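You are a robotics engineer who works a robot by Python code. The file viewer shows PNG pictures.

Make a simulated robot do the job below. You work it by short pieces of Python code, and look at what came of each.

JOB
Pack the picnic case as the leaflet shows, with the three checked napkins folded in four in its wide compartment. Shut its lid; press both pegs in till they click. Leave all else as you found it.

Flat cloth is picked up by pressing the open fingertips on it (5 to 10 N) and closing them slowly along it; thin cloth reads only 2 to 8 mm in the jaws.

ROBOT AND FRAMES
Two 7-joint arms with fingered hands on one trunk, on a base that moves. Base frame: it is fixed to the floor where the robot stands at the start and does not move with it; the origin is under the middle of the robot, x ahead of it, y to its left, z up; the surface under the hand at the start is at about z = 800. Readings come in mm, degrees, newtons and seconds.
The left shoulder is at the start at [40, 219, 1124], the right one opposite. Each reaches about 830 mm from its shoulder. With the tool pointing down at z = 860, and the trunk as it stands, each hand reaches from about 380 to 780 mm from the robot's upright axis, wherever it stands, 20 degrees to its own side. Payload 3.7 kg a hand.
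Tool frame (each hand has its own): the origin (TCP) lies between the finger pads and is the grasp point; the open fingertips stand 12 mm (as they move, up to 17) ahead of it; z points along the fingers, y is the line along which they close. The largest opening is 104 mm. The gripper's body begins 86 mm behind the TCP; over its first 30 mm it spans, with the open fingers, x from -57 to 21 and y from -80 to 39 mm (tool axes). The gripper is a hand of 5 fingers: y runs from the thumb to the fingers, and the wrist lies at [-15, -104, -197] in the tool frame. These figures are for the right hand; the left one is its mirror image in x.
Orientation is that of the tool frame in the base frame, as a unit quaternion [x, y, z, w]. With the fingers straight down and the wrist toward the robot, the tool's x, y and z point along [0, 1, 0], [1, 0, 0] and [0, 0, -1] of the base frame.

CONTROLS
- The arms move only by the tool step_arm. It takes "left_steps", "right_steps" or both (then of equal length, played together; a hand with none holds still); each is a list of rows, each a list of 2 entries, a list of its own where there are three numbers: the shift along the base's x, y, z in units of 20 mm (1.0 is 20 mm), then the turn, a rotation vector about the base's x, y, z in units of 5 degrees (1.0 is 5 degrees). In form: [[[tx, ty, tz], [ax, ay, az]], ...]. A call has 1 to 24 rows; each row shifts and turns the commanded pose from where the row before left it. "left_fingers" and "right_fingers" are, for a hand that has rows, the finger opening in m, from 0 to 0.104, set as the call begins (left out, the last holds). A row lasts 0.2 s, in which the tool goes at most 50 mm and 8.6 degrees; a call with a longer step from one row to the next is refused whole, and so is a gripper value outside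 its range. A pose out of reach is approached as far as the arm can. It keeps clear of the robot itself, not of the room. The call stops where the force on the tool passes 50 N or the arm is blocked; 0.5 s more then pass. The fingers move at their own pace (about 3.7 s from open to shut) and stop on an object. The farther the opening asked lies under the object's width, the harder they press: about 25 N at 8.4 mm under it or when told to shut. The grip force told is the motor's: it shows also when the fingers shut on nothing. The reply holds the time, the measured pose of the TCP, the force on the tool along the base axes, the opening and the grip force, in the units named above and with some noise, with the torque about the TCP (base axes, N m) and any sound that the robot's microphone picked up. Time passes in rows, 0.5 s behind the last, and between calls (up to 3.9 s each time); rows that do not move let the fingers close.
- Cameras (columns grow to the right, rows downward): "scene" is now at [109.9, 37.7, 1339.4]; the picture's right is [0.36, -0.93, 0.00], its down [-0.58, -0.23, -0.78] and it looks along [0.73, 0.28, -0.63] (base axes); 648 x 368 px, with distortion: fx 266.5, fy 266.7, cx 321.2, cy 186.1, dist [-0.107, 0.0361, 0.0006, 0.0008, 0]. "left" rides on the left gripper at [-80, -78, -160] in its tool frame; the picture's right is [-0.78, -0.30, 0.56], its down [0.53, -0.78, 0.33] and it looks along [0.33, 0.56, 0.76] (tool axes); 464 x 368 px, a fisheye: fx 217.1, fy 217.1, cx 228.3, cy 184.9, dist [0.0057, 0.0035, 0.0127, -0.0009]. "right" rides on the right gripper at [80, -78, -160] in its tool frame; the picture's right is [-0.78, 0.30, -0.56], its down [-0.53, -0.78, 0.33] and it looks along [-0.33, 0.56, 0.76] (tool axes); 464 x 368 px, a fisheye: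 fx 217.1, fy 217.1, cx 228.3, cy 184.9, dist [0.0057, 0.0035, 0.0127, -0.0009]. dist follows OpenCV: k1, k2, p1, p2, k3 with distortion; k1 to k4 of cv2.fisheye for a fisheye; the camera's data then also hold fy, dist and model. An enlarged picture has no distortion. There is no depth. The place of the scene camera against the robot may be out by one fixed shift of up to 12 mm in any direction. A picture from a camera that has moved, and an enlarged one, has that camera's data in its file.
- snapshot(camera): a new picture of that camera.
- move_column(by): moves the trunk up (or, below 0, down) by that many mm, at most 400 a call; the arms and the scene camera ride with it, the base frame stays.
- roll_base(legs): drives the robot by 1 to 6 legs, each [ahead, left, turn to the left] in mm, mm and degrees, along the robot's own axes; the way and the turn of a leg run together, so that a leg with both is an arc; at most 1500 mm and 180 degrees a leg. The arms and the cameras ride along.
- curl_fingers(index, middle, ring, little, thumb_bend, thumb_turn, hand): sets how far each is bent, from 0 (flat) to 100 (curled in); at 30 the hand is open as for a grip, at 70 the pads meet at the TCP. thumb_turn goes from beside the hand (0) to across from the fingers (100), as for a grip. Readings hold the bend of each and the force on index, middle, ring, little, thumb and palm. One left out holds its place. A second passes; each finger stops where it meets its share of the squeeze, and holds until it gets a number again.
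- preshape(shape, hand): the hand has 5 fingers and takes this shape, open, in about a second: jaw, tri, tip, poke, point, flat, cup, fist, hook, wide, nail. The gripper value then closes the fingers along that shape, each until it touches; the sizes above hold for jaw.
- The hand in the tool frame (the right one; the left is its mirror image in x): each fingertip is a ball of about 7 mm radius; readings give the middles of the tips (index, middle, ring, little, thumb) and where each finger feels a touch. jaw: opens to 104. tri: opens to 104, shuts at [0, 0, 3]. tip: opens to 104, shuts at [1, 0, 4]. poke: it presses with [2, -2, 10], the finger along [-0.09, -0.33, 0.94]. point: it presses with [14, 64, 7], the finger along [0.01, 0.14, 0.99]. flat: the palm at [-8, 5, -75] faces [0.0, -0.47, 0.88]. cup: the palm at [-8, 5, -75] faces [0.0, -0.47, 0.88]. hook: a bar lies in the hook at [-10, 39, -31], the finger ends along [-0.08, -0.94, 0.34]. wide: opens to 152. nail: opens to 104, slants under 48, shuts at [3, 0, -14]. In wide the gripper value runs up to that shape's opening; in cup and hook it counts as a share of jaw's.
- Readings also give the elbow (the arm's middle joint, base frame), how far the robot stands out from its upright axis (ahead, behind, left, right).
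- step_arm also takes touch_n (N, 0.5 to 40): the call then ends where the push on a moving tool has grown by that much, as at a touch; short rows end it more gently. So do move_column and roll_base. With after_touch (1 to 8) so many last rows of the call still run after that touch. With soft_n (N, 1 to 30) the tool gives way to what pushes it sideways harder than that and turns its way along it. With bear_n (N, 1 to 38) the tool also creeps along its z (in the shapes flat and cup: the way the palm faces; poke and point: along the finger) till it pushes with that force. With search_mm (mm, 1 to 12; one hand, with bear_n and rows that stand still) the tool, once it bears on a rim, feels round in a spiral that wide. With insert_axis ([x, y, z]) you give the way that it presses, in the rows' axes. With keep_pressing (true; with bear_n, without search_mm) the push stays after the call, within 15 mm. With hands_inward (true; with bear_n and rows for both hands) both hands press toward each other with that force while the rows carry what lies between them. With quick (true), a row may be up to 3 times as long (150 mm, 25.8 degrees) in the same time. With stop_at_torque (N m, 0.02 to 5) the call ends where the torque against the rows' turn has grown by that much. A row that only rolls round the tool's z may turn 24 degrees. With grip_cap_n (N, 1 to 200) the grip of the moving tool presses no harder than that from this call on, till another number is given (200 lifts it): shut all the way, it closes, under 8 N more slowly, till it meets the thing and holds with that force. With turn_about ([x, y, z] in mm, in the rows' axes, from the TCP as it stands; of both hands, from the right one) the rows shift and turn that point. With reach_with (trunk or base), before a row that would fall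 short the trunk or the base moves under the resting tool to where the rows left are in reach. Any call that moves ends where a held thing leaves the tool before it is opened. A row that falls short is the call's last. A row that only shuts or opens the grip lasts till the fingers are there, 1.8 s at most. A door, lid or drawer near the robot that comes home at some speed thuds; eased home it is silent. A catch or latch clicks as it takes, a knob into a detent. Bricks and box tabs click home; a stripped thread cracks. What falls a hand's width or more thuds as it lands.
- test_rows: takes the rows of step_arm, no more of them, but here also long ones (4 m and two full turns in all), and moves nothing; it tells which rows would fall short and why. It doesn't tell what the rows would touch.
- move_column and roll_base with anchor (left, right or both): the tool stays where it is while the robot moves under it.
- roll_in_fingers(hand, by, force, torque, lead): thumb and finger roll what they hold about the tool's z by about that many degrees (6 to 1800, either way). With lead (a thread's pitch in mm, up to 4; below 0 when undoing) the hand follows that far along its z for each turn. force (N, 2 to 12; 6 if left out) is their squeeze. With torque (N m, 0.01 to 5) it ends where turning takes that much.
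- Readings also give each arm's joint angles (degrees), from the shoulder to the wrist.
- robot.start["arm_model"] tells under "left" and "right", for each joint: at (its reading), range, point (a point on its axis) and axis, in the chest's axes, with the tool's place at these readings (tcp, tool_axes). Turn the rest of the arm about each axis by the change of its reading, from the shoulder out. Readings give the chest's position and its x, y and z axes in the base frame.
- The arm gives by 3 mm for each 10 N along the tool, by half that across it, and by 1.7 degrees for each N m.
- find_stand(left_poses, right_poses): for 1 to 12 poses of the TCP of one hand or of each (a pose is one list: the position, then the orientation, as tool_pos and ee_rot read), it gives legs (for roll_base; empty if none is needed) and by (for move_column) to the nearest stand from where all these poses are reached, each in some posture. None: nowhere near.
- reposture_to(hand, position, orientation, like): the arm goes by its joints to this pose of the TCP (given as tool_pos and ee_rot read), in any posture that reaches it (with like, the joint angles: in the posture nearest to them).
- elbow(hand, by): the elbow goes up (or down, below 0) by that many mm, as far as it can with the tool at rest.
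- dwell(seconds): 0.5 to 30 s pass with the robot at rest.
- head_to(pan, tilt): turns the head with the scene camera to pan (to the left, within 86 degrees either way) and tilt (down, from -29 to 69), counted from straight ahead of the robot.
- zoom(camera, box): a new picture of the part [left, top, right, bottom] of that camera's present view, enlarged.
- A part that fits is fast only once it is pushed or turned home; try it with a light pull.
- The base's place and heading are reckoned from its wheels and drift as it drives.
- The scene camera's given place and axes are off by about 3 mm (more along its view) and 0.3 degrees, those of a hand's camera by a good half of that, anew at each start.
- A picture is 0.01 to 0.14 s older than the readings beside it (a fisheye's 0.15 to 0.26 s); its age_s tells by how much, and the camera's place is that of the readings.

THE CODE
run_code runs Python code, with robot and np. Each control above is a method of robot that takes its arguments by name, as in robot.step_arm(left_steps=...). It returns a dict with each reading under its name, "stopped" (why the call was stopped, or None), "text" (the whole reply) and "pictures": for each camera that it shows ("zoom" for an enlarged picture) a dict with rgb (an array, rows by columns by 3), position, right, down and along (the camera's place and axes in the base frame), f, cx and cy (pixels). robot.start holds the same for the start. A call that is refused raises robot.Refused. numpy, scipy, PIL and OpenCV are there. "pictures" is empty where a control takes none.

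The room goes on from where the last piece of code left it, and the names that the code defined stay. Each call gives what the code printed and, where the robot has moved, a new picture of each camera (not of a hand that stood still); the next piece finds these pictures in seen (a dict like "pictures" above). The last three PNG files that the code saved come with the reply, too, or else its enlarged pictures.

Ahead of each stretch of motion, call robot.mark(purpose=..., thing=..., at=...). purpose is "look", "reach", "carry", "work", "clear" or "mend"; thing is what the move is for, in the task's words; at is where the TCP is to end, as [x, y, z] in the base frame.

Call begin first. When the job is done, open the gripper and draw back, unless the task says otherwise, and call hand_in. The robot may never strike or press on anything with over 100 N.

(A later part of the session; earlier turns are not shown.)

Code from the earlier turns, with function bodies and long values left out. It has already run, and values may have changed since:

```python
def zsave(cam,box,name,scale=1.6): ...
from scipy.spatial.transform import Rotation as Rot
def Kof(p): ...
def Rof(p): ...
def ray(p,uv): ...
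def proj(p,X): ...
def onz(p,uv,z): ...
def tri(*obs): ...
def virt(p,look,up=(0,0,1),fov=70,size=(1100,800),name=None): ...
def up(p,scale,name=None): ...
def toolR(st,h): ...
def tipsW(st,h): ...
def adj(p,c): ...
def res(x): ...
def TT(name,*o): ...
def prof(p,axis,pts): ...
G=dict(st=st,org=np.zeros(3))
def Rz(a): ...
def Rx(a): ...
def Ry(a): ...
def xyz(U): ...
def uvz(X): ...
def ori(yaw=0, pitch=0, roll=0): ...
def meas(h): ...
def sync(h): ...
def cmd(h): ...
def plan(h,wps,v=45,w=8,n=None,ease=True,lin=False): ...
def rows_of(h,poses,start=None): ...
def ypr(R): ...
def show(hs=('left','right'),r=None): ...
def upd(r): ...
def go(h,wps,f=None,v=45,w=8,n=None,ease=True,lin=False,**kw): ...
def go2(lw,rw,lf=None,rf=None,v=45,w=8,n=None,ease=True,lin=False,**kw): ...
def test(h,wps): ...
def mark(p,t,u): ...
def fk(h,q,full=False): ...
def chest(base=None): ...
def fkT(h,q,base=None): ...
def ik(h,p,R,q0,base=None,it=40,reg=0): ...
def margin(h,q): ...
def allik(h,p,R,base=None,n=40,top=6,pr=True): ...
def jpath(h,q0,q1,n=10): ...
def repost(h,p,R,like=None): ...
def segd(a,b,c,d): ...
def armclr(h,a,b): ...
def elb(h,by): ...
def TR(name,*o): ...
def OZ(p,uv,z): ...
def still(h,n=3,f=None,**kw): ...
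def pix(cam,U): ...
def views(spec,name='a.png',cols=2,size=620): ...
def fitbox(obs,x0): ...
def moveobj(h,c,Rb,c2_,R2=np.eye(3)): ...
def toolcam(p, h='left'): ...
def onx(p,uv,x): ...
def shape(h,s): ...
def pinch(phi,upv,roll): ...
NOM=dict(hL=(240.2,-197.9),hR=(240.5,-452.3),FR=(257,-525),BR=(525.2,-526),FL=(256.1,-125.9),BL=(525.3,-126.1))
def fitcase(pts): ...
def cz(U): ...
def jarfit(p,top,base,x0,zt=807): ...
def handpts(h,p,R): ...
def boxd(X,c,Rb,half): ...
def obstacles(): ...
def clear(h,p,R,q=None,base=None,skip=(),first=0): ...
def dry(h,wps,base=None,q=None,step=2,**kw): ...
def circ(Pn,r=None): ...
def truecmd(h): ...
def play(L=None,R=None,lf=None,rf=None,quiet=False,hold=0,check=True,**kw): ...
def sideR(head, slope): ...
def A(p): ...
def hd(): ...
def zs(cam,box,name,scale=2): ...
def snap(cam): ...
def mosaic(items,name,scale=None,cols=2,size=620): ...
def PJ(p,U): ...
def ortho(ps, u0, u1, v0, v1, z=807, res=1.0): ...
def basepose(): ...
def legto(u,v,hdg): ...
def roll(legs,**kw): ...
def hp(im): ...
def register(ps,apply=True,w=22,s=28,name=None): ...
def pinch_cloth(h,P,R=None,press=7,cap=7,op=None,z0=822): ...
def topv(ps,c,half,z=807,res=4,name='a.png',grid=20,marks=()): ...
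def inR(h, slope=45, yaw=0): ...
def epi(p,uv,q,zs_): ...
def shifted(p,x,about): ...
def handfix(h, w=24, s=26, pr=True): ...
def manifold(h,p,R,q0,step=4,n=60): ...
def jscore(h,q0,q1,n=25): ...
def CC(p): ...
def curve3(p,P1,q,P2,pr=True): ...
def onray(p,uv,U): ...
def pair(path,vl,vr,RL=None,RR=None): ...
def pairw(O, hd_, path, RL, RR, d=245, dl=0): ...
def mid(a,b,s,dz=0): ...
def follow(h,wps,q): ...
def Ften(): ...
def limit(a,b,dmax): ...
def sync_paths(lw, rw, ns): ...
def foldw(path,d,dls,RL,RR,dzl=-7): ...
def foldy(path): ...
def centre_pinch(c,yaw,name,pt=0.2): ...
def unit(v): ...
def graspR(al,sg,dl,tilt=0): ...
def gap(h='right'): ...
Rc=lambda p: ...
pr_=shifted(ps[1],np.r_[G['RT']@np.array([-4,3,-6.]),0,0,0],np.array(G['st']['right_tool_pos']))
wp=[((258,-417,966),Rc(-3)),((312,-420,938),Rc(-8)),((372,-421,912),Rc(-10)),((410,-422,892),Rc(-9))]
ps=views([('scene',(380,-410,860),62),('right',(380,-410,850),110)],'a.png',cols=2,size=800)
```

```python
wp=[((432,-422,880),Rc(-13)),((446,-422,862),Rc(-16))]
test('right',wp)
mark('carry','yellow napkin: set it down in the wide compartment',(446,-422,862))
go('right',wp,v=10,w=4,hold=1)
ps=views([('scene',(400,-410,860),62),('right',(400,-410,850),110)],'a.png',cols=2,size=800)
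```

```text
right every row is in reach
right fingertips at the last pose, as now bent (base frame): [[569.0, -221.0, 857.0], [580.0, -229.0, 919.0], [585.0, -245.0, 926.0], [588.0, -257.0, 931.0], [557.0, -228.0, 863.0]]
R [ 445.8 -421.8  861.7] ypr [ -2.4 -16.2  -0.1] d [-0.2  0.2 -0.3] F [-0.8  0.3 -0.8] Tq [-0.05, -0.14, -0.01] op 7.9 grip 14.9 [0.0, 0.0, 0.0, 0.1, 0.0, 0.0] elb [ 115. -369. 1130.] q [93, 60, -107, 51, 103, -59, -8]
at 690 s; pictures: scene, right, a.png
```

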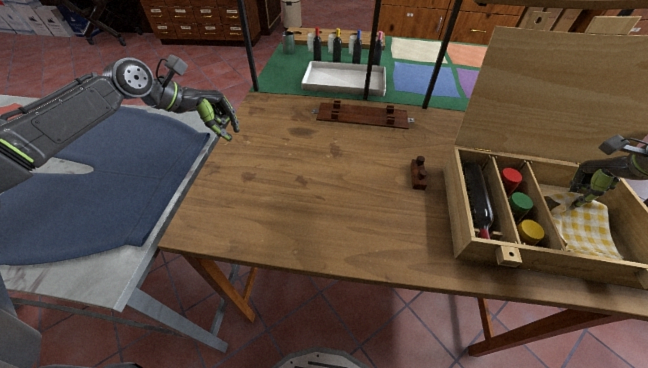

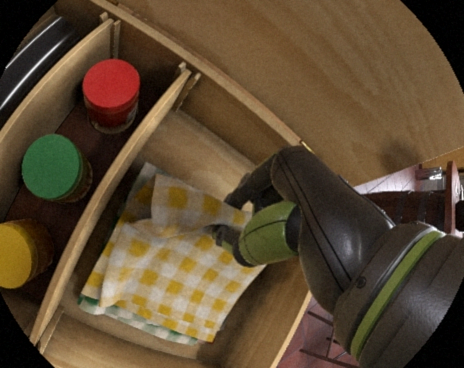

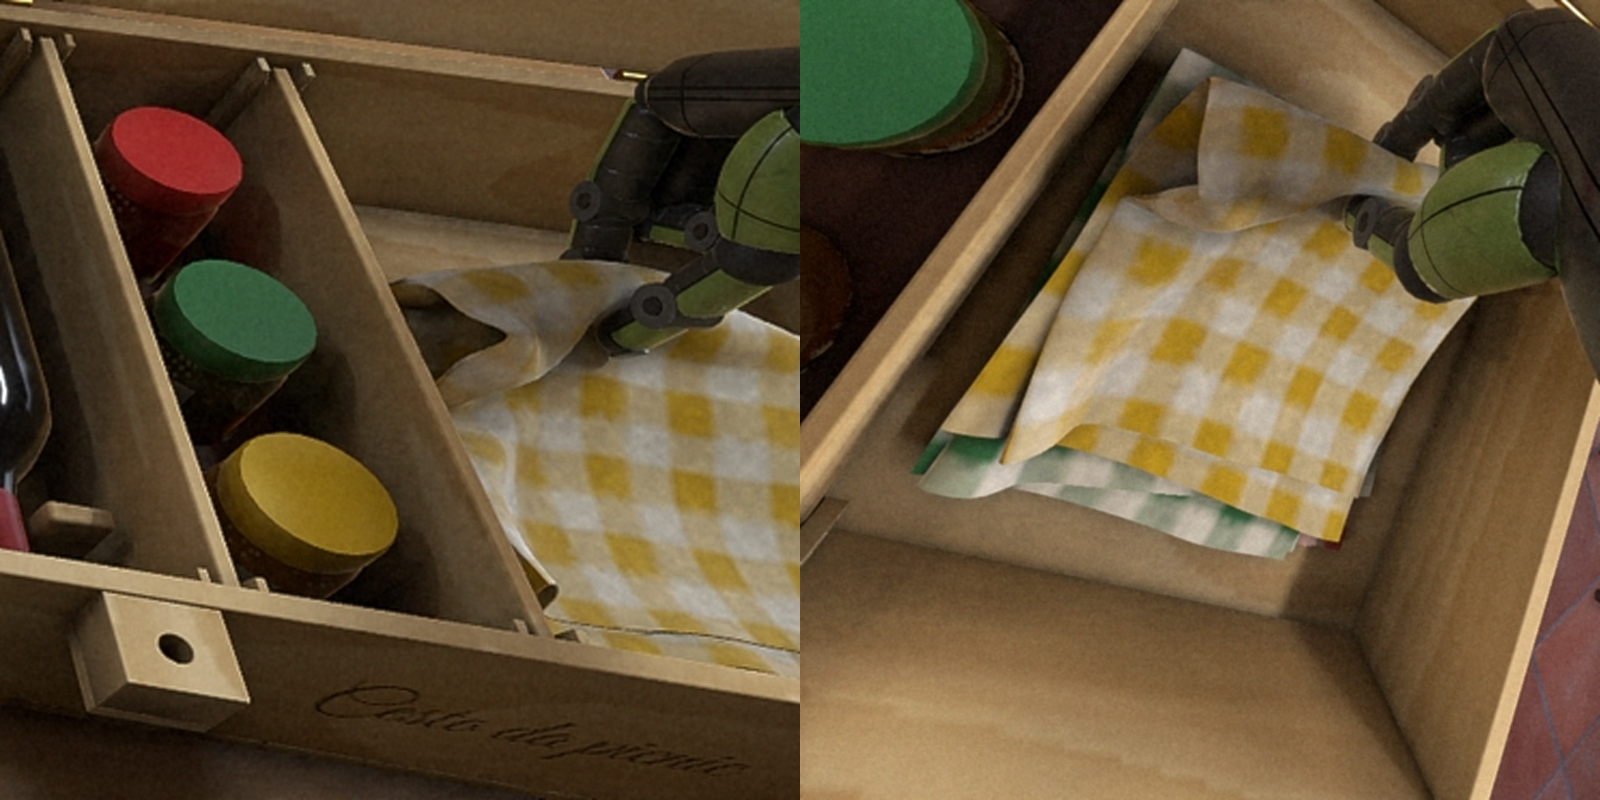

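```python
mark('clear','yellow napkin: let go',(420,-385,975))
still('right',5,f=24,quiet=True)
wp=[((460,-421,865),Rc(-12)),((468,-420,880),Rc(-7)),((458,-414,918),Rc(0)),((420,-385,975),Rc(4))]
dry('right',wp,step=1,skip=('case',))
go('right',wp,v=17,w=4,hold=2)
ps=views([('scene',(400,-410,860),62),('right',(400,-410,830),95)],'a.png',cols=2,size=800)
pr_=shifted(ps[1],np.r_[G['RT']@np.array([-4,3,-6.]),0,0,0],np.array(G['st']['right_tool_pos']))
topv([pr_],(395,-415),120,z=842,res=3.5,name='b.png')
```

```text
[ 459. -421.  864.] e 0 m 41 {'lid': (16, 3), 'table': (42, 0)}
[ 466. -419.  891.] e 0 m 41 {'lid': (16, 1)}
[ 452. -410.  932.] e 0 m 41 {'lid': (41, 1)}
[ 429. -392.  965.] e 0 m 42 {}
[ 420. -385.  975.] e 0 m 42 {}
R [ 419.7 -385.   974.8] ypr [-2.7  4.2  0.1] d [-0.3 -0.  -0.2] F [-0.8 -0.1 -0.6] Tq [0.01, -0.17, 0.01] op 25.2 grip 0.0 [0.1, 0.0, 0.0, 0.0, 0.0, 0.1] elb [   7. -416. 1144.] q [110, 81, -106, 89, 84, -54, 14]
at 695 s; pictures: scene, right, a.png, b.png
```

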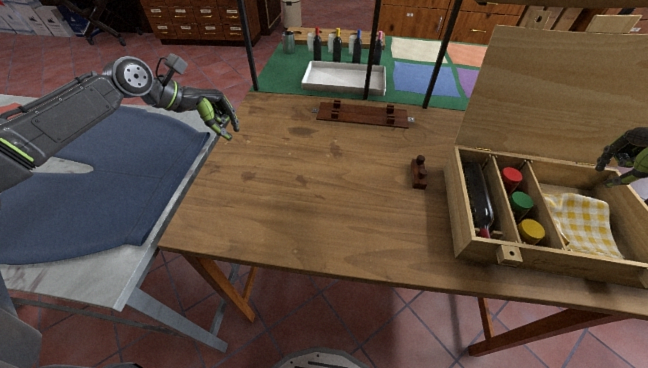

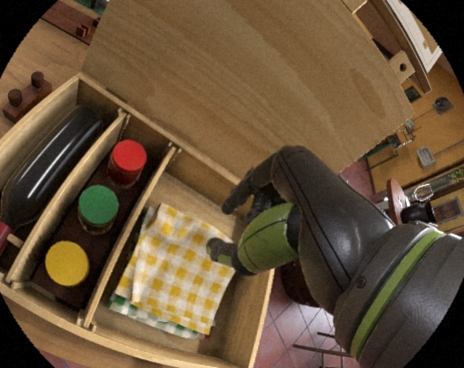

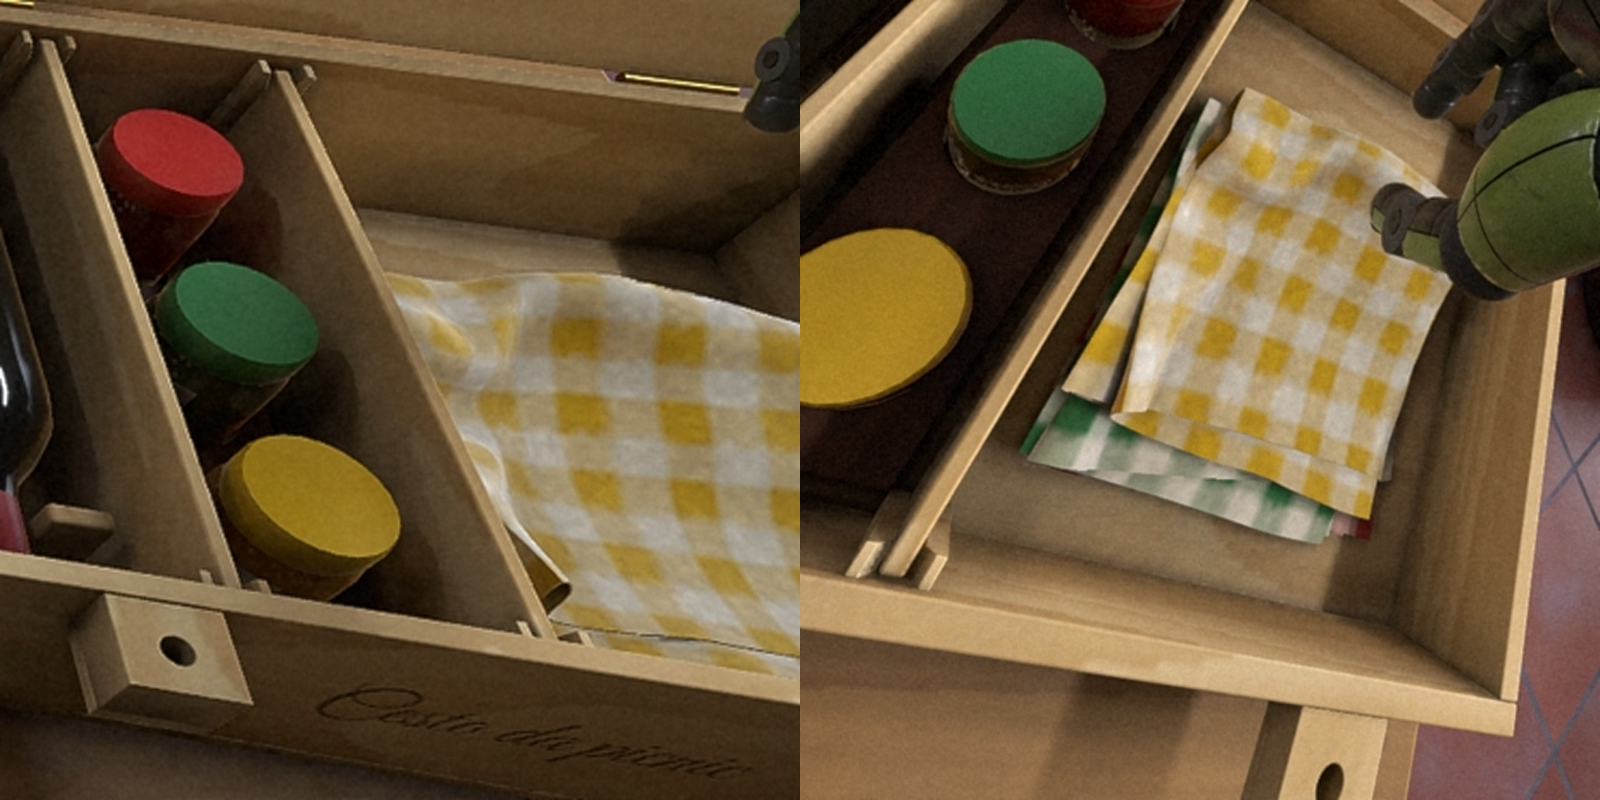

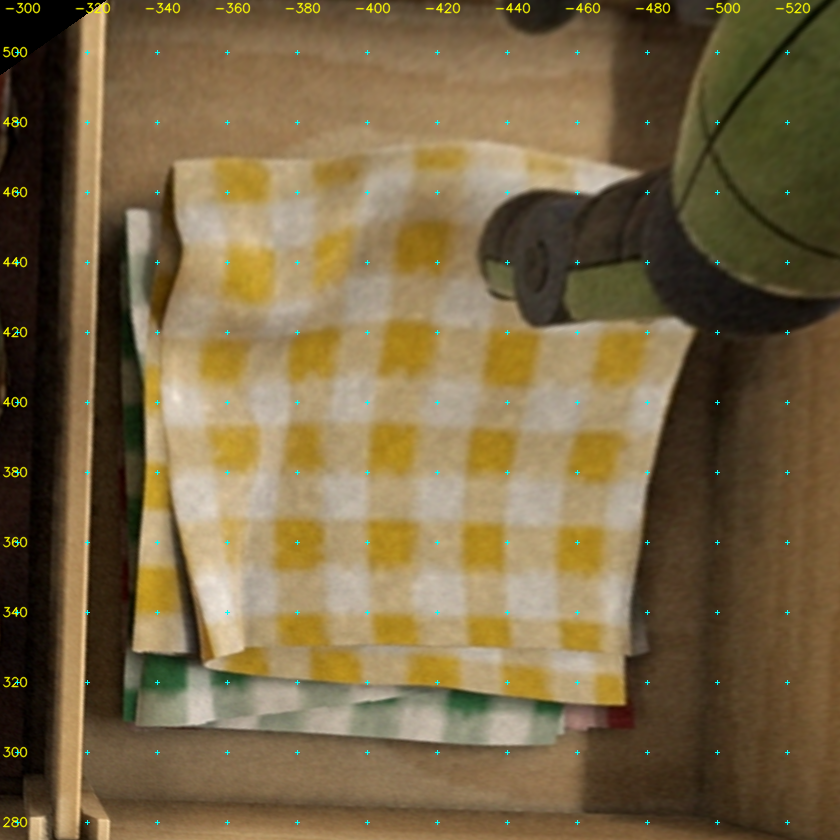

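```python
mark('look','picnic case: its lid',cmd('right')[0])
upd(robot.head_to(pan=-33,tilt=40))
ps=zs('scene',[150,0,500,330],'a.png',1)
pr=zs('right',[0,0,464,368],'b.png',2)
```

```text
at 696 s; pictures: scene, a.png, b.png
```

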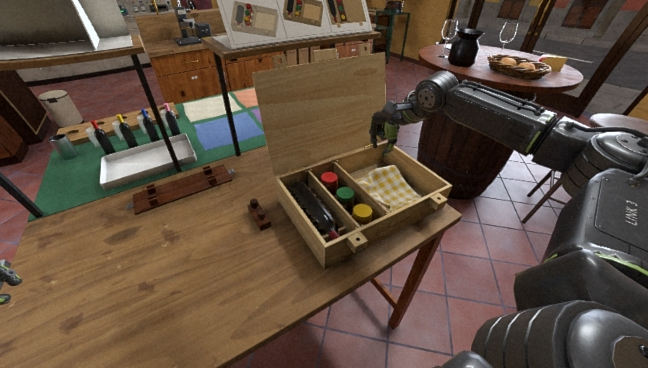

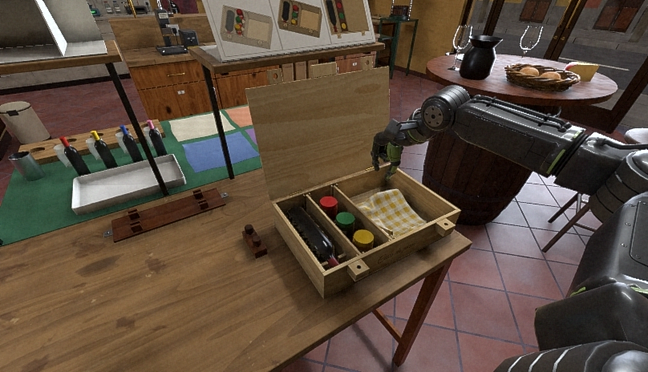

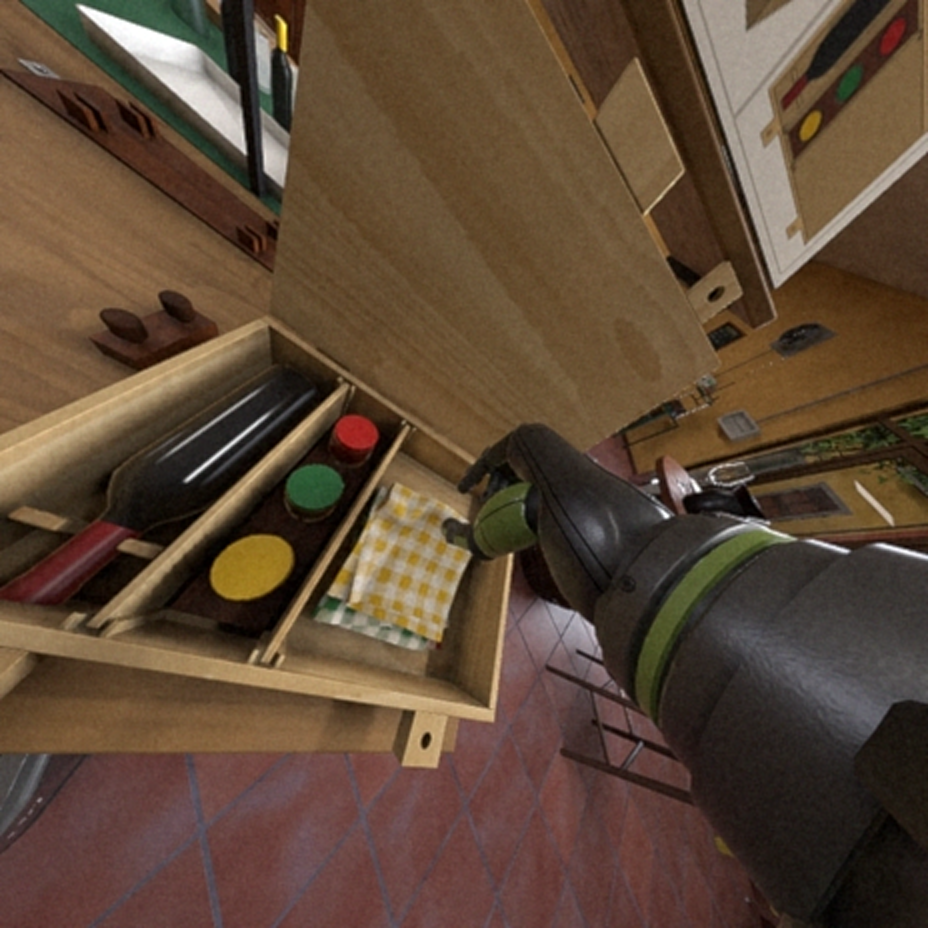

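```python
ps=views([('scene',cz((595,-325,1160)),75),('right',cz((595,-370,1160)),75),('scene',(400,-410,850),36),('right',(400,-410,850),70)],'a.png',cols=2,size=860)
zs('scene',[215,0,385,60],'b.png',2)
zs('right',[330,0,464,150],'c.png',2)
print(NOM)
```

```text
{'hL': (240.2, -197.9), 'hR': (240.5, -452.3), 'FR': (257, -525), 'BR': (525.2, -526), 'FL': (256.1, -125.9), 'BL': (525.3, -126.1)}
at 696 s; pictures: a.png, b.png, c.png
```

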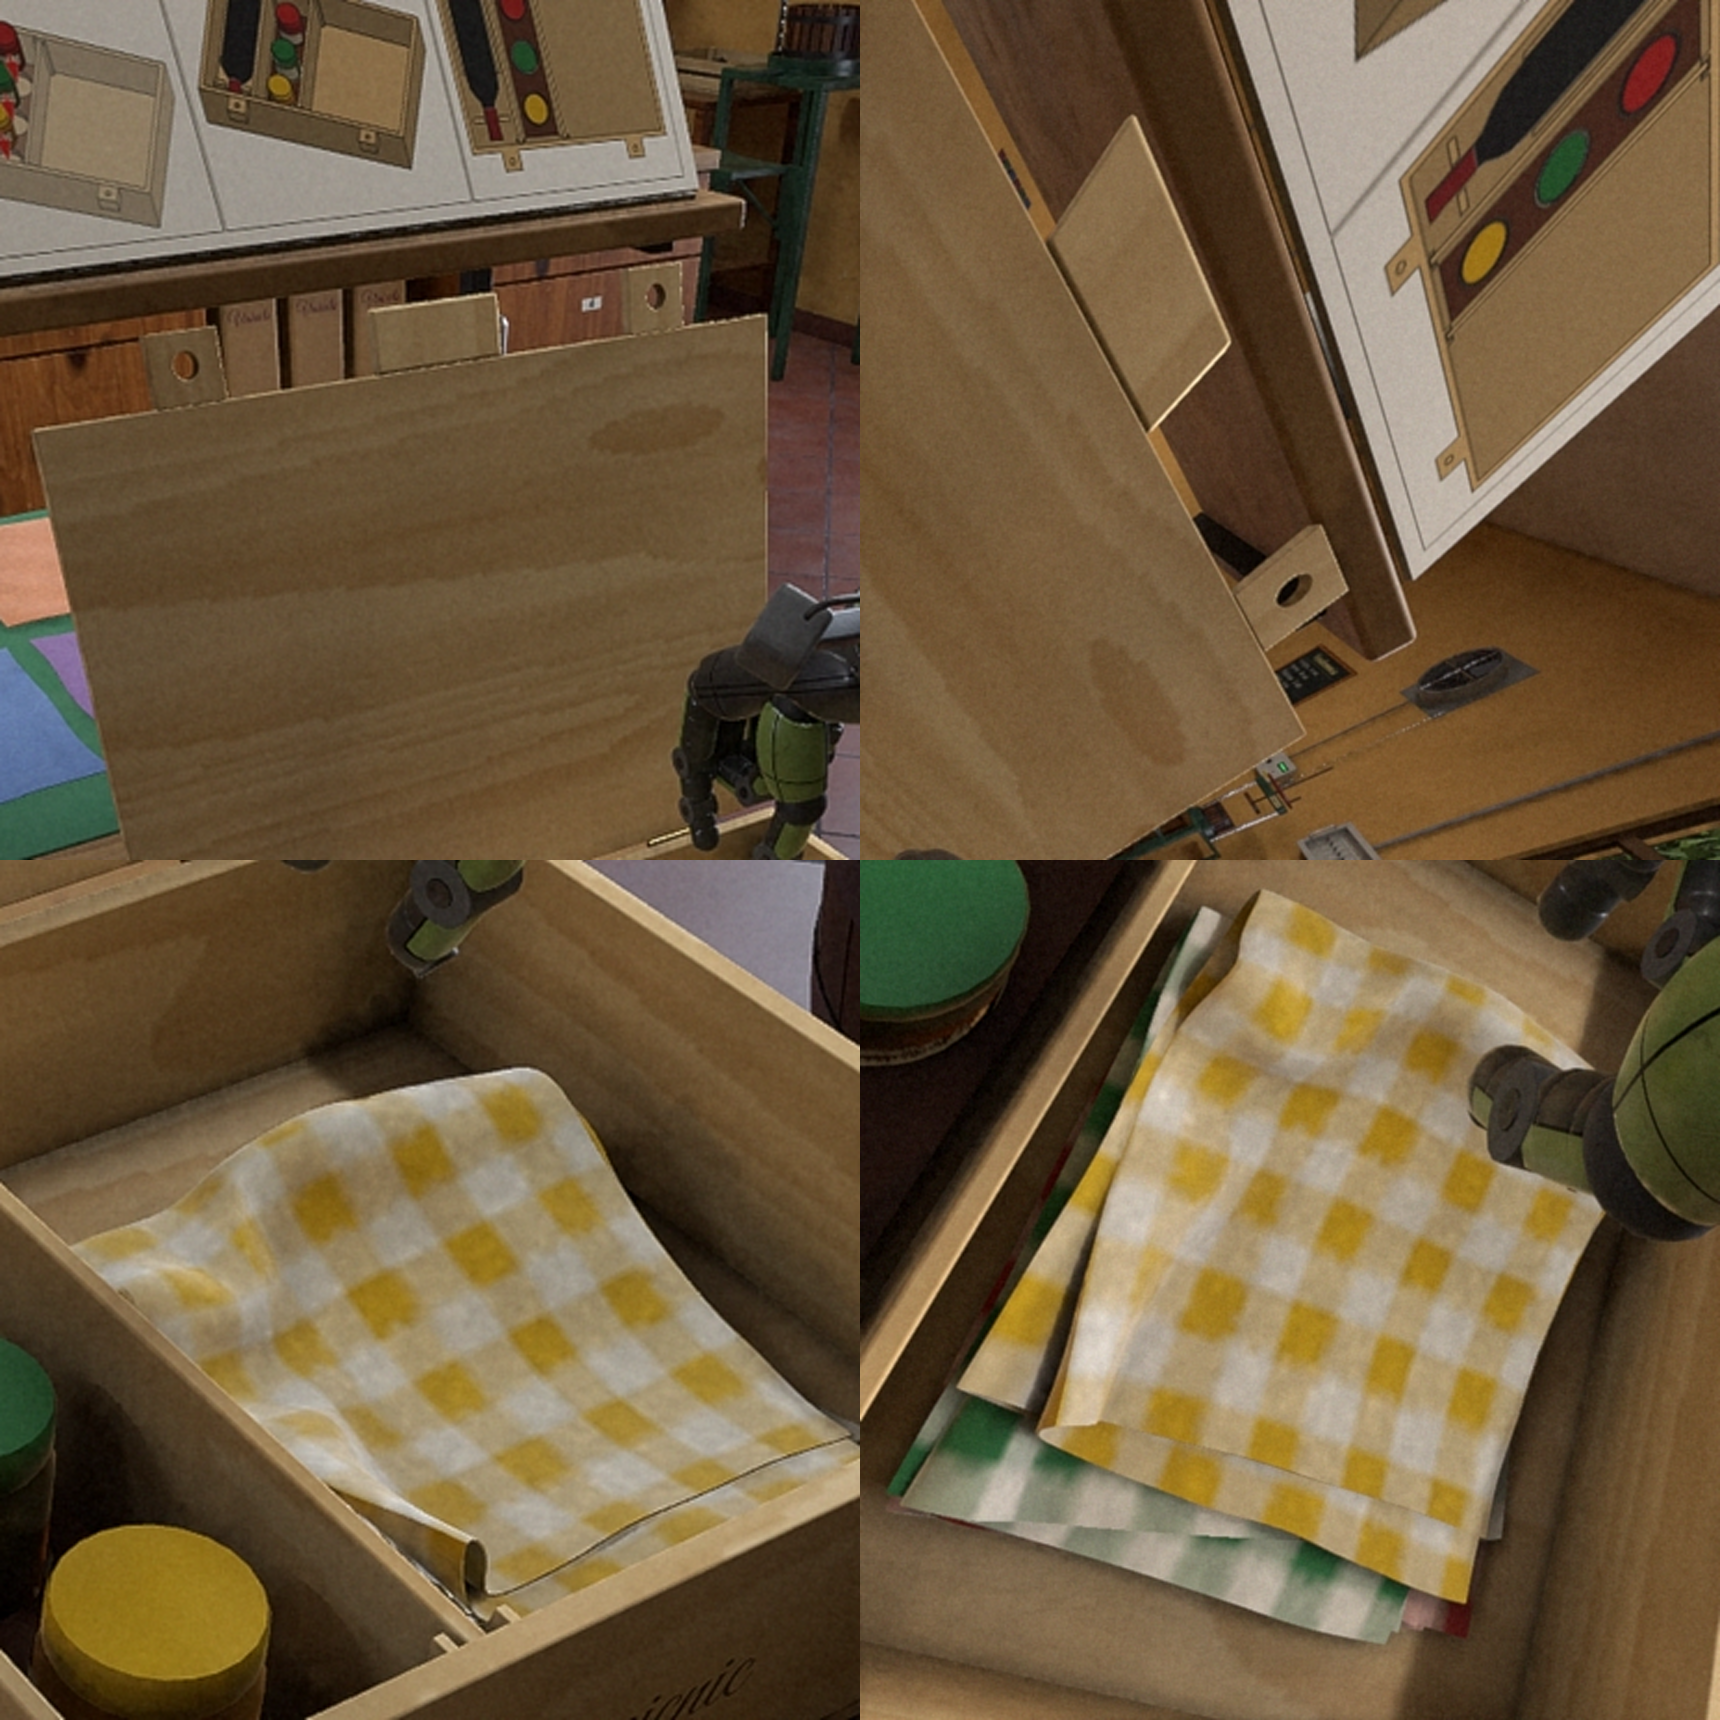

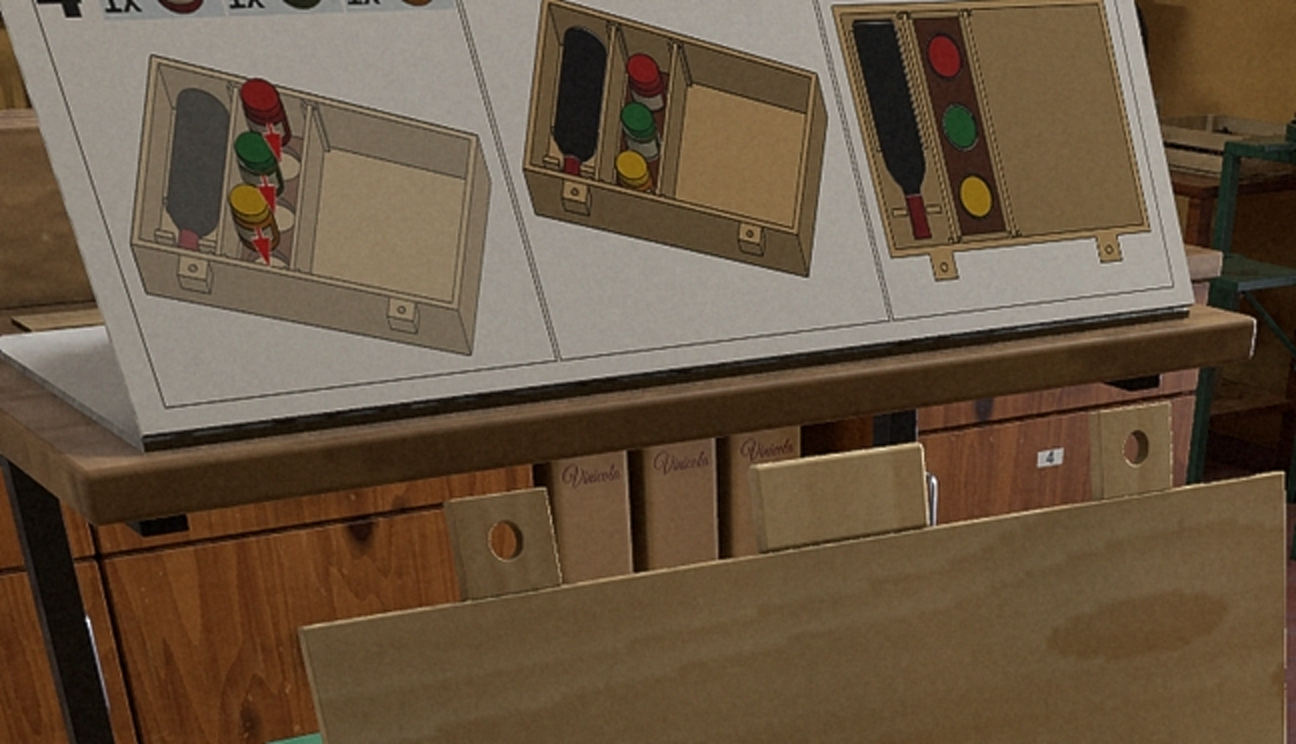

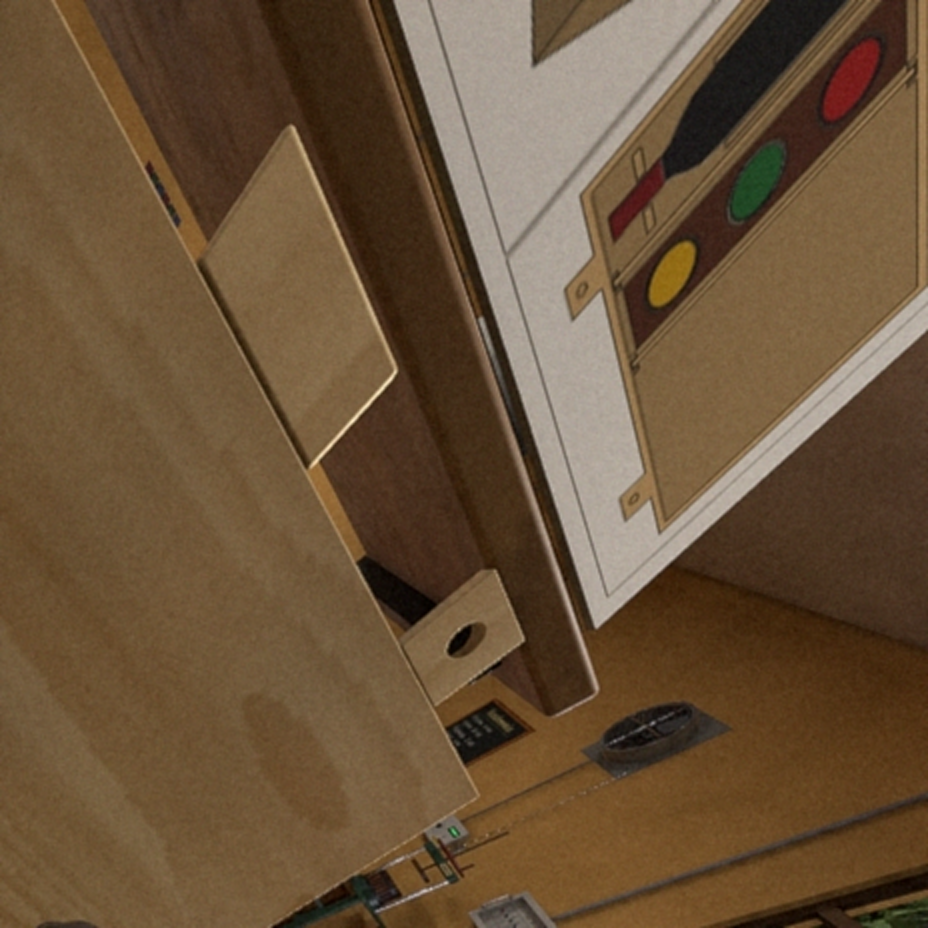

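```python
show()
ab=np.array(G['st']['right_tool_pos']); sh=np.r_[G['RT']@np.array([-3,2,-6.]),0,0,0]
r1=shifted(ps[1],sh,ab); r3=shifted(ps[3],sh,ab)
L={}
for n,a,b in (('TRcorner',(766,314),(1305,733)),('hndL',(369,311),(1132,116)),('hndR',(496,294),(1229,345)),('hndLb',(376,374),(1052,240)),('hndRb',(498,354),(1152,429)),('tabRhole',(655,296),(1294,589)),('tabRtopR',(682,262),(1349,589)),('tabRtopL',(630,268),(1322,526)),('shelfcornerlow',(738,228),(1375,657))):
    L[n]=TR(n,(ps[0],a),(r1,b))
for n,a,b in (('sq spine',(320,1208),(1432,1052)),('sq',(385,1302),(1388,1135)),('sq front',(618,1428),(1385,1368)),('loop',(478,1542),(1100,1422))):
    TR(n,(ps[2],a),(r3,b))
print([cz(x) for x in ((528,-325.5,890),(592,-525,1153),(240.2,-197.9,888),(240.5,-452.3,888))])
```

```text
L [450.1 400.  938.9] ypr [ -5.4  -4.5 -29.7] d [ 0.1  0.  -1.1] F [1.1 0.  0. ] Tq [0.02, 0.13, -0.09] op 18.5 grip 0.0 [0.1, 0.0, 0.0, 0.1, 0.0, 0.0] elb [  90.  605. 1094.] q [77, 62, -74, 84, 103, -55, 18]
R [ 420.2 -385.1  975.2] ypr [-2.6  4.1  0.1] d [ 0.2 -0.1  0.2] F [-0.7 -0.2 -0.9] Tq [0.03, -0.18, 0.02] op 25.2 grip 0.1 [0.1, 0.0, 0.0, 0.0, 0.0, 0.2] elb [   8. -415. 1144.] q [110, 80, -106, 88, 84, -54, 13]
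TRcorner [ 600.8 -537.9 1155. ] [0.4 0.4]
hndL [ 617.  -305.1 1181.7] [1.2 1.2]
hndR [ 612.9 -372.5 1181.3] [0.6 0.6]
hndLb [ 610.8 -305.  1156.9] [1.9 1.9]
hndRb [ 607.1 -371.4 1156.9] [1.4 1.4]
tabRhole [ 605.6 -464.9 1171.1] [0.3 0.3]
tabRtopR [ 607.5 -481.8 1184.2] [0. 0.]
tabRtopL [ 610.  -450.6 1184.4] [0.2 0.2]
shelfcornerlow [ 634.6 -542.6 1189.5] [0.1 0.1]
sq spine [ 444.  -415.9  846. ] [1.1 1.1]
sq [ 418.8 -416.9  832.1] [1.8 1.8]
sq front [ 361.  -444.6  819.4] [1.2 1.2]
loop [ 331.2 -365.5  845.7] [0.1 0.1]
[array([ 540.5, -330. ,  890. ]), array([ 596.3, -531.9, 1153. ]), array([ 258.1, -190.8,  888. ]), array([ 248.1, -445. ,  888. ])]
at 696 s; pictures: none, as the robot has not moved
```

```python
ps=views([('scene',cz((256,-160,880)),26),('right',cz((256,-220,880)),50),('scene',cz((256,-490,880)),22),('right',cz((256,-480,880)),42),('scene',cz((525,-150,890)),26),('right',cz((525,-160,890)),42)],'a.png',cols=2,size=620)
print(G['st']['stands out'],G['st']['trunk travel left (down, up)'],basepose())
```

```text
[610.0, 370.0, 560.0, 580.0] [-364.0, 107.0] (np.float64(-109.15062247686672), np.float64(115.05266912472511), np.float64(0.47125231242481647))
at 696 s; pictures: a.png
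```

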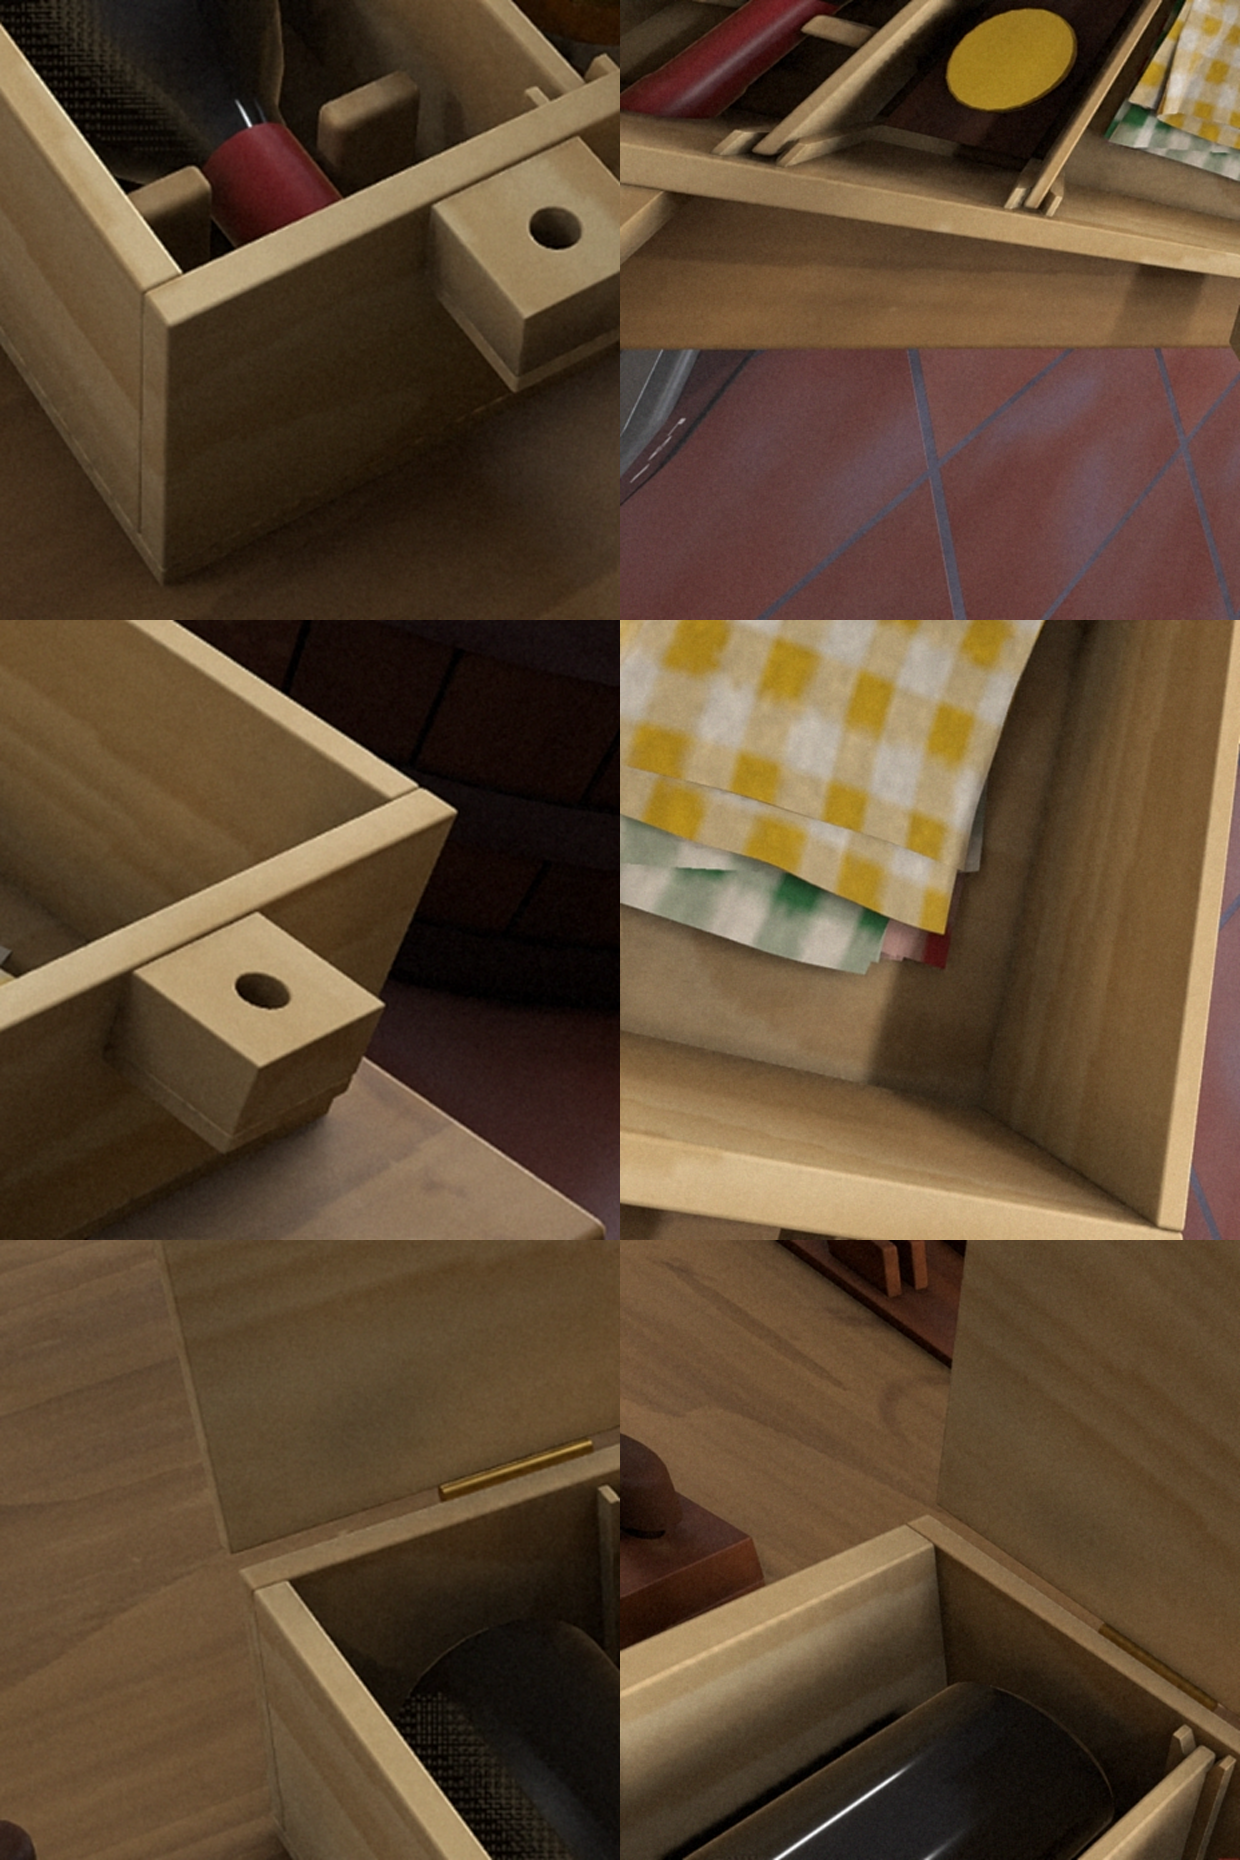

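```python
pts={'FL':OZ(ps[0],(171,327),888),'hL':OZ(ps[0],(554,228),888),'hR':OZ(ps[2],(263,990),888),'FR':OZ(ps[2],(456,812),888),'BL':OZ(ps[4],(240,1573),888)}
print({k:v.round(1) for k,v in pts.items()}); xc=fitcase(pts)
r5=shifted(ps[5],sh,ab)
print(TR('BL',(ps[4],(240,1573)),(r5,(926,1514))),TR('lid low corner',(ps[4],(231,1553)),(r5,(938,1506))),TR('hinge end',(ps[4],(440,1494)),(r5,(1102,1629))))
inv=lambda U,c=xc:(np.array(U,float)-[c[0],c[1],0])@Rz(c[2])
for k,v in L.items(): print(k,inv(v).round(1))
```

```text
{'FL': array([ 280.3, -127.2,  888. ]), 'hL': array([ 261.5, -198.2,  888. ]), 'hR': array([ 252. , -454.7,  888. ]), 'FR': array([ 265.7, -528.3,  888. ]), 'BL': array([ 550.8, -137.3,  888. ])}
case [29.3  7.7 -2.2] res [ 0.2 -0.7  0.3 -1.1  0.4  1.3  0.5  1.6 -1.4 -1.1]
BL [ 547.9 -135.6  892.4] [1.6 1.6]
lid low corner [ 552.6 -136.1  894.3] [1. 1.]
hinge end [ 549.2 -188.2  892.7] [1.1 1.1]
[ 547.9 -135.6  892.4] [ 552.6 -136.1  894.3] [ 549.2 -188.2  892.7]
TRcorner [ 591.9 -523.4 1155. ]
hndL [ 599.1 -290.1 1181.7]
hndR [ 597.7 -357.7 1181.3]
hndLb [ 592.9 -290.2 1156.9]
hndRb [ 591.8 -356.8 1156.9]
tabRhole [ 593.9 -450.3 1171.1]
tabRtopR [ 596.5 -467.  1184.2]
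tabRtopL [ 597.7 -435.8 1184.4]
shelfcornerlow [ 625.8 -526.8 1189.5]
at 696 s; pictures: none, as the robot has not moved
```

```python
G['case']=np.array([28,11,-2.25])
def lidpt(th,r,v,off=1.):
    t=np.radians(th); return cz((528-r*np.cos(t)+off*np.sin(t),v,890+r*np.sin(t)+off*np.cos(t)))
def RLlid(th): return Rz(-2.25)@Ry((th-90)*.7)@inR('left',15,16)
def RRlid(th):
    # fork on the handle, from its right front corner; the fingers dip as the lid comes down
    s=np.clip((82-th)/82,0,1); be=np.radians(48-8*s); dip=30*s
    z=np.array([np.cos(be),np.sin(be),0]); y=np.array([0,0,1.]); R0=np.array([np.cross(y,z),y,z]).T
    return Rz(-2.25)@Ry(th)@R0@Rot.from_euler('x',dip,degrees=True).as_matrix()
print(ypr(RRlid(0)),ypr(RRlid(82)),RRlid(0)[:,2],RRlid(82)[:,2])
def Rpose(th,gapy=13.5):
    R=RRlid(th); return lidpt(th,287.5,-340,-7)-R@np.array([0,-gapy,3.]),R
B=(-145,-225,0)
q=np.array([77,62,-74,84,103,-55,18.])
for n,(p,R) in dict(pre=((540,-40,1080),RLlid(100)),L104=(lidpt(104,215,-144),RLlid(104)),L82=(lidpt(82,215,-144),RLlid(82)),peg1=((480,-55,843),ori(-20)),peg2=((529,-54,843),ori(-20)),hL=((260,-196,925),ori(-50)),hR=((251,-450,925),ori(-60))).items():
    q,e=ik('left',p,R,q,B); print(n,np.round(p),round(e),round(margin('left',q)),q.round(),fkT('left',q,B)[2][3].round(),clear('left',p,R,q,B,first=1))
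q=np.array([100,40,-95,100,85,-45,60.])
for th in (82,65,50,35,20,10,0):
    p,R=Rpose(th); q,e=ik('right',p,R,q,B); pts=fkT('right',q,B)[2]; print(th,p.round(),round(e),round(margin('right',q)),q.round(),pts[3].round(),pts[5].round(),clear('right',p,R,q,B,first=3,skip=('lid','tabs')))
```

```text
[37.8 60.   0. ] [ 6.5 11.9 47.4] [ 0.7  0.5 -0.5] [ 0.1  0.7 -0.7]
pre [ 540  -40 1080] 0 50 [ 81.  47. -71.  71. 114. -32.  50.] [ 121.  212. 1094.] {}
L104 [ 603. -156. 1098.] 0 47 [ 88.  25. -76.  49. 110. -33.  56.] [ 190.  107. 1120.] {'lid': (10, 3), 'shelfR': (57, 6)}
L82 [ 521. -152. 1103.] 0 59 [ 86.  43. -84.  85.  64. -11. 100.] [ 140.  193. 1111.] {'lid': (31, 1)}
peg1 [480 -55 843] 0 35 [  93.   35. -112.   78.   77.  -38.   33.] [ 163.  161. 1132.] {'case': (53, 1), 'pegs': (-10, 1), 'table': (31, 1)}
peg2 [529 -54 843] 0 38 [  90.   28. -109.   60.   89.  -38.   17.] [ 183.  123. 1118.] {'case': (59, 1), 'pegs': (-9, 2), 'table': (31, 1)}
hL [ 260 -196  925] 0 21 [ 108.   38. -111.  123.   70.  -45.   46.] [ 146.  171. 1199.] {'case': (32, 1)}
hR [ 251 -450  925] 0 16 [ 103.   -7. -103.   88.   78.  -46.   45.] [ 200.  -67. 1189.] {'case': (32, 1)}
82 [ 508. -350. 1178.] 0 60 [105.  41. -85.  72. 104. -44.  47.] [ 138. -638. 1192.] [ 382. -502. 1283.] {}
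65 [ 426. -346. 1154.] 0 42 [106.  56. -90. 102.  86. -31.  60.] [  81. -698. 1178.] [ 290. -501. 1239.] {}
50 [ 363. -343. 1115.] 0 22 [102.  66. -92. 122.  55. -25.  79.] [  38. -729. 1153.] [ 218. -499. 1183.] {}
35 [ 312. -340. 1060.] 0 9 [ 82.  73. -84. 135.  14. -25.  97.] [   4. -744. 1110.] [ 159. -495. 1111.] {}
20 [ 276. -337.  994.] 0 4 [ 54.  75. -76. 140. -32. -28. 115.] [ -20. -747. 1067.] [ 117. -491. 1028.] {}
10 [ 263. -336.  946.] 0 7 [ 39.  72. -75. 137. -60. -32. 124.] [ -29. -742. 1036.] [ 100. -488.  967.] {}
0 [ 258. -336.  896.] 0 15 [ 30.  67. -76. 129. -83. -37. 131.] [ -32. -731. 1004.] [  91. -484.  904.] {'case': (31, 4)}
at 696 s; pictures: none, as the robot has not moved
```

```python
def RLlid(th): return Rz(-2.25)@Ry((th-90)*.7)@inR('left',15,22)
def RRlid(th):
    s=np.clip((82-th)/82,0,1); be=np.radians(50-2*s); dip=30*s
    z=np.array([np.cos(be),np.sin(be),0]); y=np.array([0,0,1.]); R0=np.array([np.cross(y,z),y,z]).T
    return Rz(-2.25)@Ry(th)@R0@Rot.from_euler('x',dip,degrees=True).as_matrix()
B=(-165,-165,0)
q=np.array([77,62,-74,84,103,-55,18.])
for n,(p,R) in dict(pre=((540,-40,1080),RLlid(100)),L104=(lidpt(104,205,-145),RLlid(104)),L82=(lidpt(82,205,-145),RLlid(82)),peg1=((480,-55,843),ori(-20)),peg2=((529,-54,843),ori(-20)),hL=((260,-196,925),ori(-50)),hR=((251,-450,925),ori(-60))).items():
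    q,e=ik('left',p,R,q,B); print(n,np.round(p),round(e),round(margin('left',q)),q.round(),fkT('left',q,B)[2][3].round(),clear('left',p,R,q,B,first=1))
q=np.array([100,40,-95,100,85,-45,60.])
for th in (82,65,50,35,20,10,0):
    p,R=Rpose(th); q,e=ik('right',p,R,q,B); pts=fkT('right',q,B)[2]; print(th,p.round(),round(e),round(margin('right',q)),q.round(),pts[3].round(),pts[5].round(),clear('right',p,R,q,B,first=3,skip=('lid','tabs')))
print(legto(*B))
# the right arm with its tool anchored during the drive
q=np.array(G['st']['right_joint angles'])
for s in np.linspace(0,1,5):
    Bi=(-109+s*(B[0]+109),115+s*(B[1]-115),0); q,e=ik('right',*cmd('right'),q,Bi); print(round(e),round(margin('right',q)),q.round())
```

```text
pre [ 540  -40 1080] 0 64 [ 86.  41. -81.  74.  88. -23.  82.] [ 125.  246. 1110.] {}
L104 [ 600. -157. 1089.] 0 39 [ 89.  16. -81.  47.  90. -27.  79.] [ 184.  121. 1125.] {'lid': (10, 3)}
L82 [ 522. -154. 1093.] 0 45 [ 79.  31. -74.  82.  30. -23. 127.] [ 150.  200. 1075.] {'lid': (29, 1)}
peg1 [480 -55 843] 0 45 [  87.   27. -102.   70.   72.  -44.   34.] [ 166.  176. 1108.] {'case': (53, 1), 'pegs': (-10, 1), 'table': (31, 1)}
peg2 [529 -54 843] 0 41 [ 85.  18. -99.  49.  83. -43.  17.] [ 181.  130. 1096.] {'case': (59, 1), 'pegs': (-9, 2), 'table': (31, 1)}
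hL [ 260 -196  925] 0 30 [ 100.   27. -101.  114.   69.  -52.   47.] [ 161.  180. 1170.] {'case': (32, 1)}
hR [ 251 -450  925] 0 5 [ 95. -18. -97.  69.  79. -51.  33.] [ 169.  -63. 1150.] {'case': (32, 1)}
82 [ 508. -350. 1178.] 0 49 [103.  42. -82.  62. 115. -48.  31.] [ 116. -584. 1181.] [ 383. -506. 1277.] {}
65 [ 426. -346. 1154.] 0 51 [ 99.  60. -83.  93. 108. -32.  34.] [  48. -651. 1154.] [ 293. -508. 1231.] {}
50 [ 363. -343. 1115.] 0 32 [ 94.  72. -85. 112.  99. -18.  31.] [  -8. -682. 1133.] [ 226. -509. 1173.] {}
35 [ 311. -340. 1060.] 0 20 [ 81.  80. -85. 124.  79.  -2.  34.] [ -54. -696. 1114.] [ 172. -509. 1102.] {}
20 [ 276. -337.  994.] 0 16 [ 60.  83. -81. 128.  82.  15.   7.] [ -75. -699. 1097.] [ 135. -508. 1021.] {}
10 [ 263. -336.  946.] 0 19 [ 53.  81. -86. 125.  74.  27.  -1.] [ -70. -697. 1083.] [ 119. -507.  964.] {'case': (57, 5)}
0 [ 258. -335.  896.] 0 25 [ 47.  76. -90. 119.  67.  37.  -8.] [ -56. -690. 1058.] [ 113. -505.  904.] {'case': (29, 4)}
[-57.00076589990067, -279.8214124509914, -0.47125231242481647]
0 41 [ 109.   79. -106.   86.   85.  -53.   12.]
0 40 [ 109.   74. -107.   94.   78.  -54.   28.]
0 40 [ 109.   66. -107.   99.   72.  -56.   42.]
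0 40 [ 108.   57. -107.  100.   68.  -59.   53.]
0 41 [ 107.   47. -106.   98.   65.  -62.   63.]
at 696 s; pictures: none, as the robot has not moved
```

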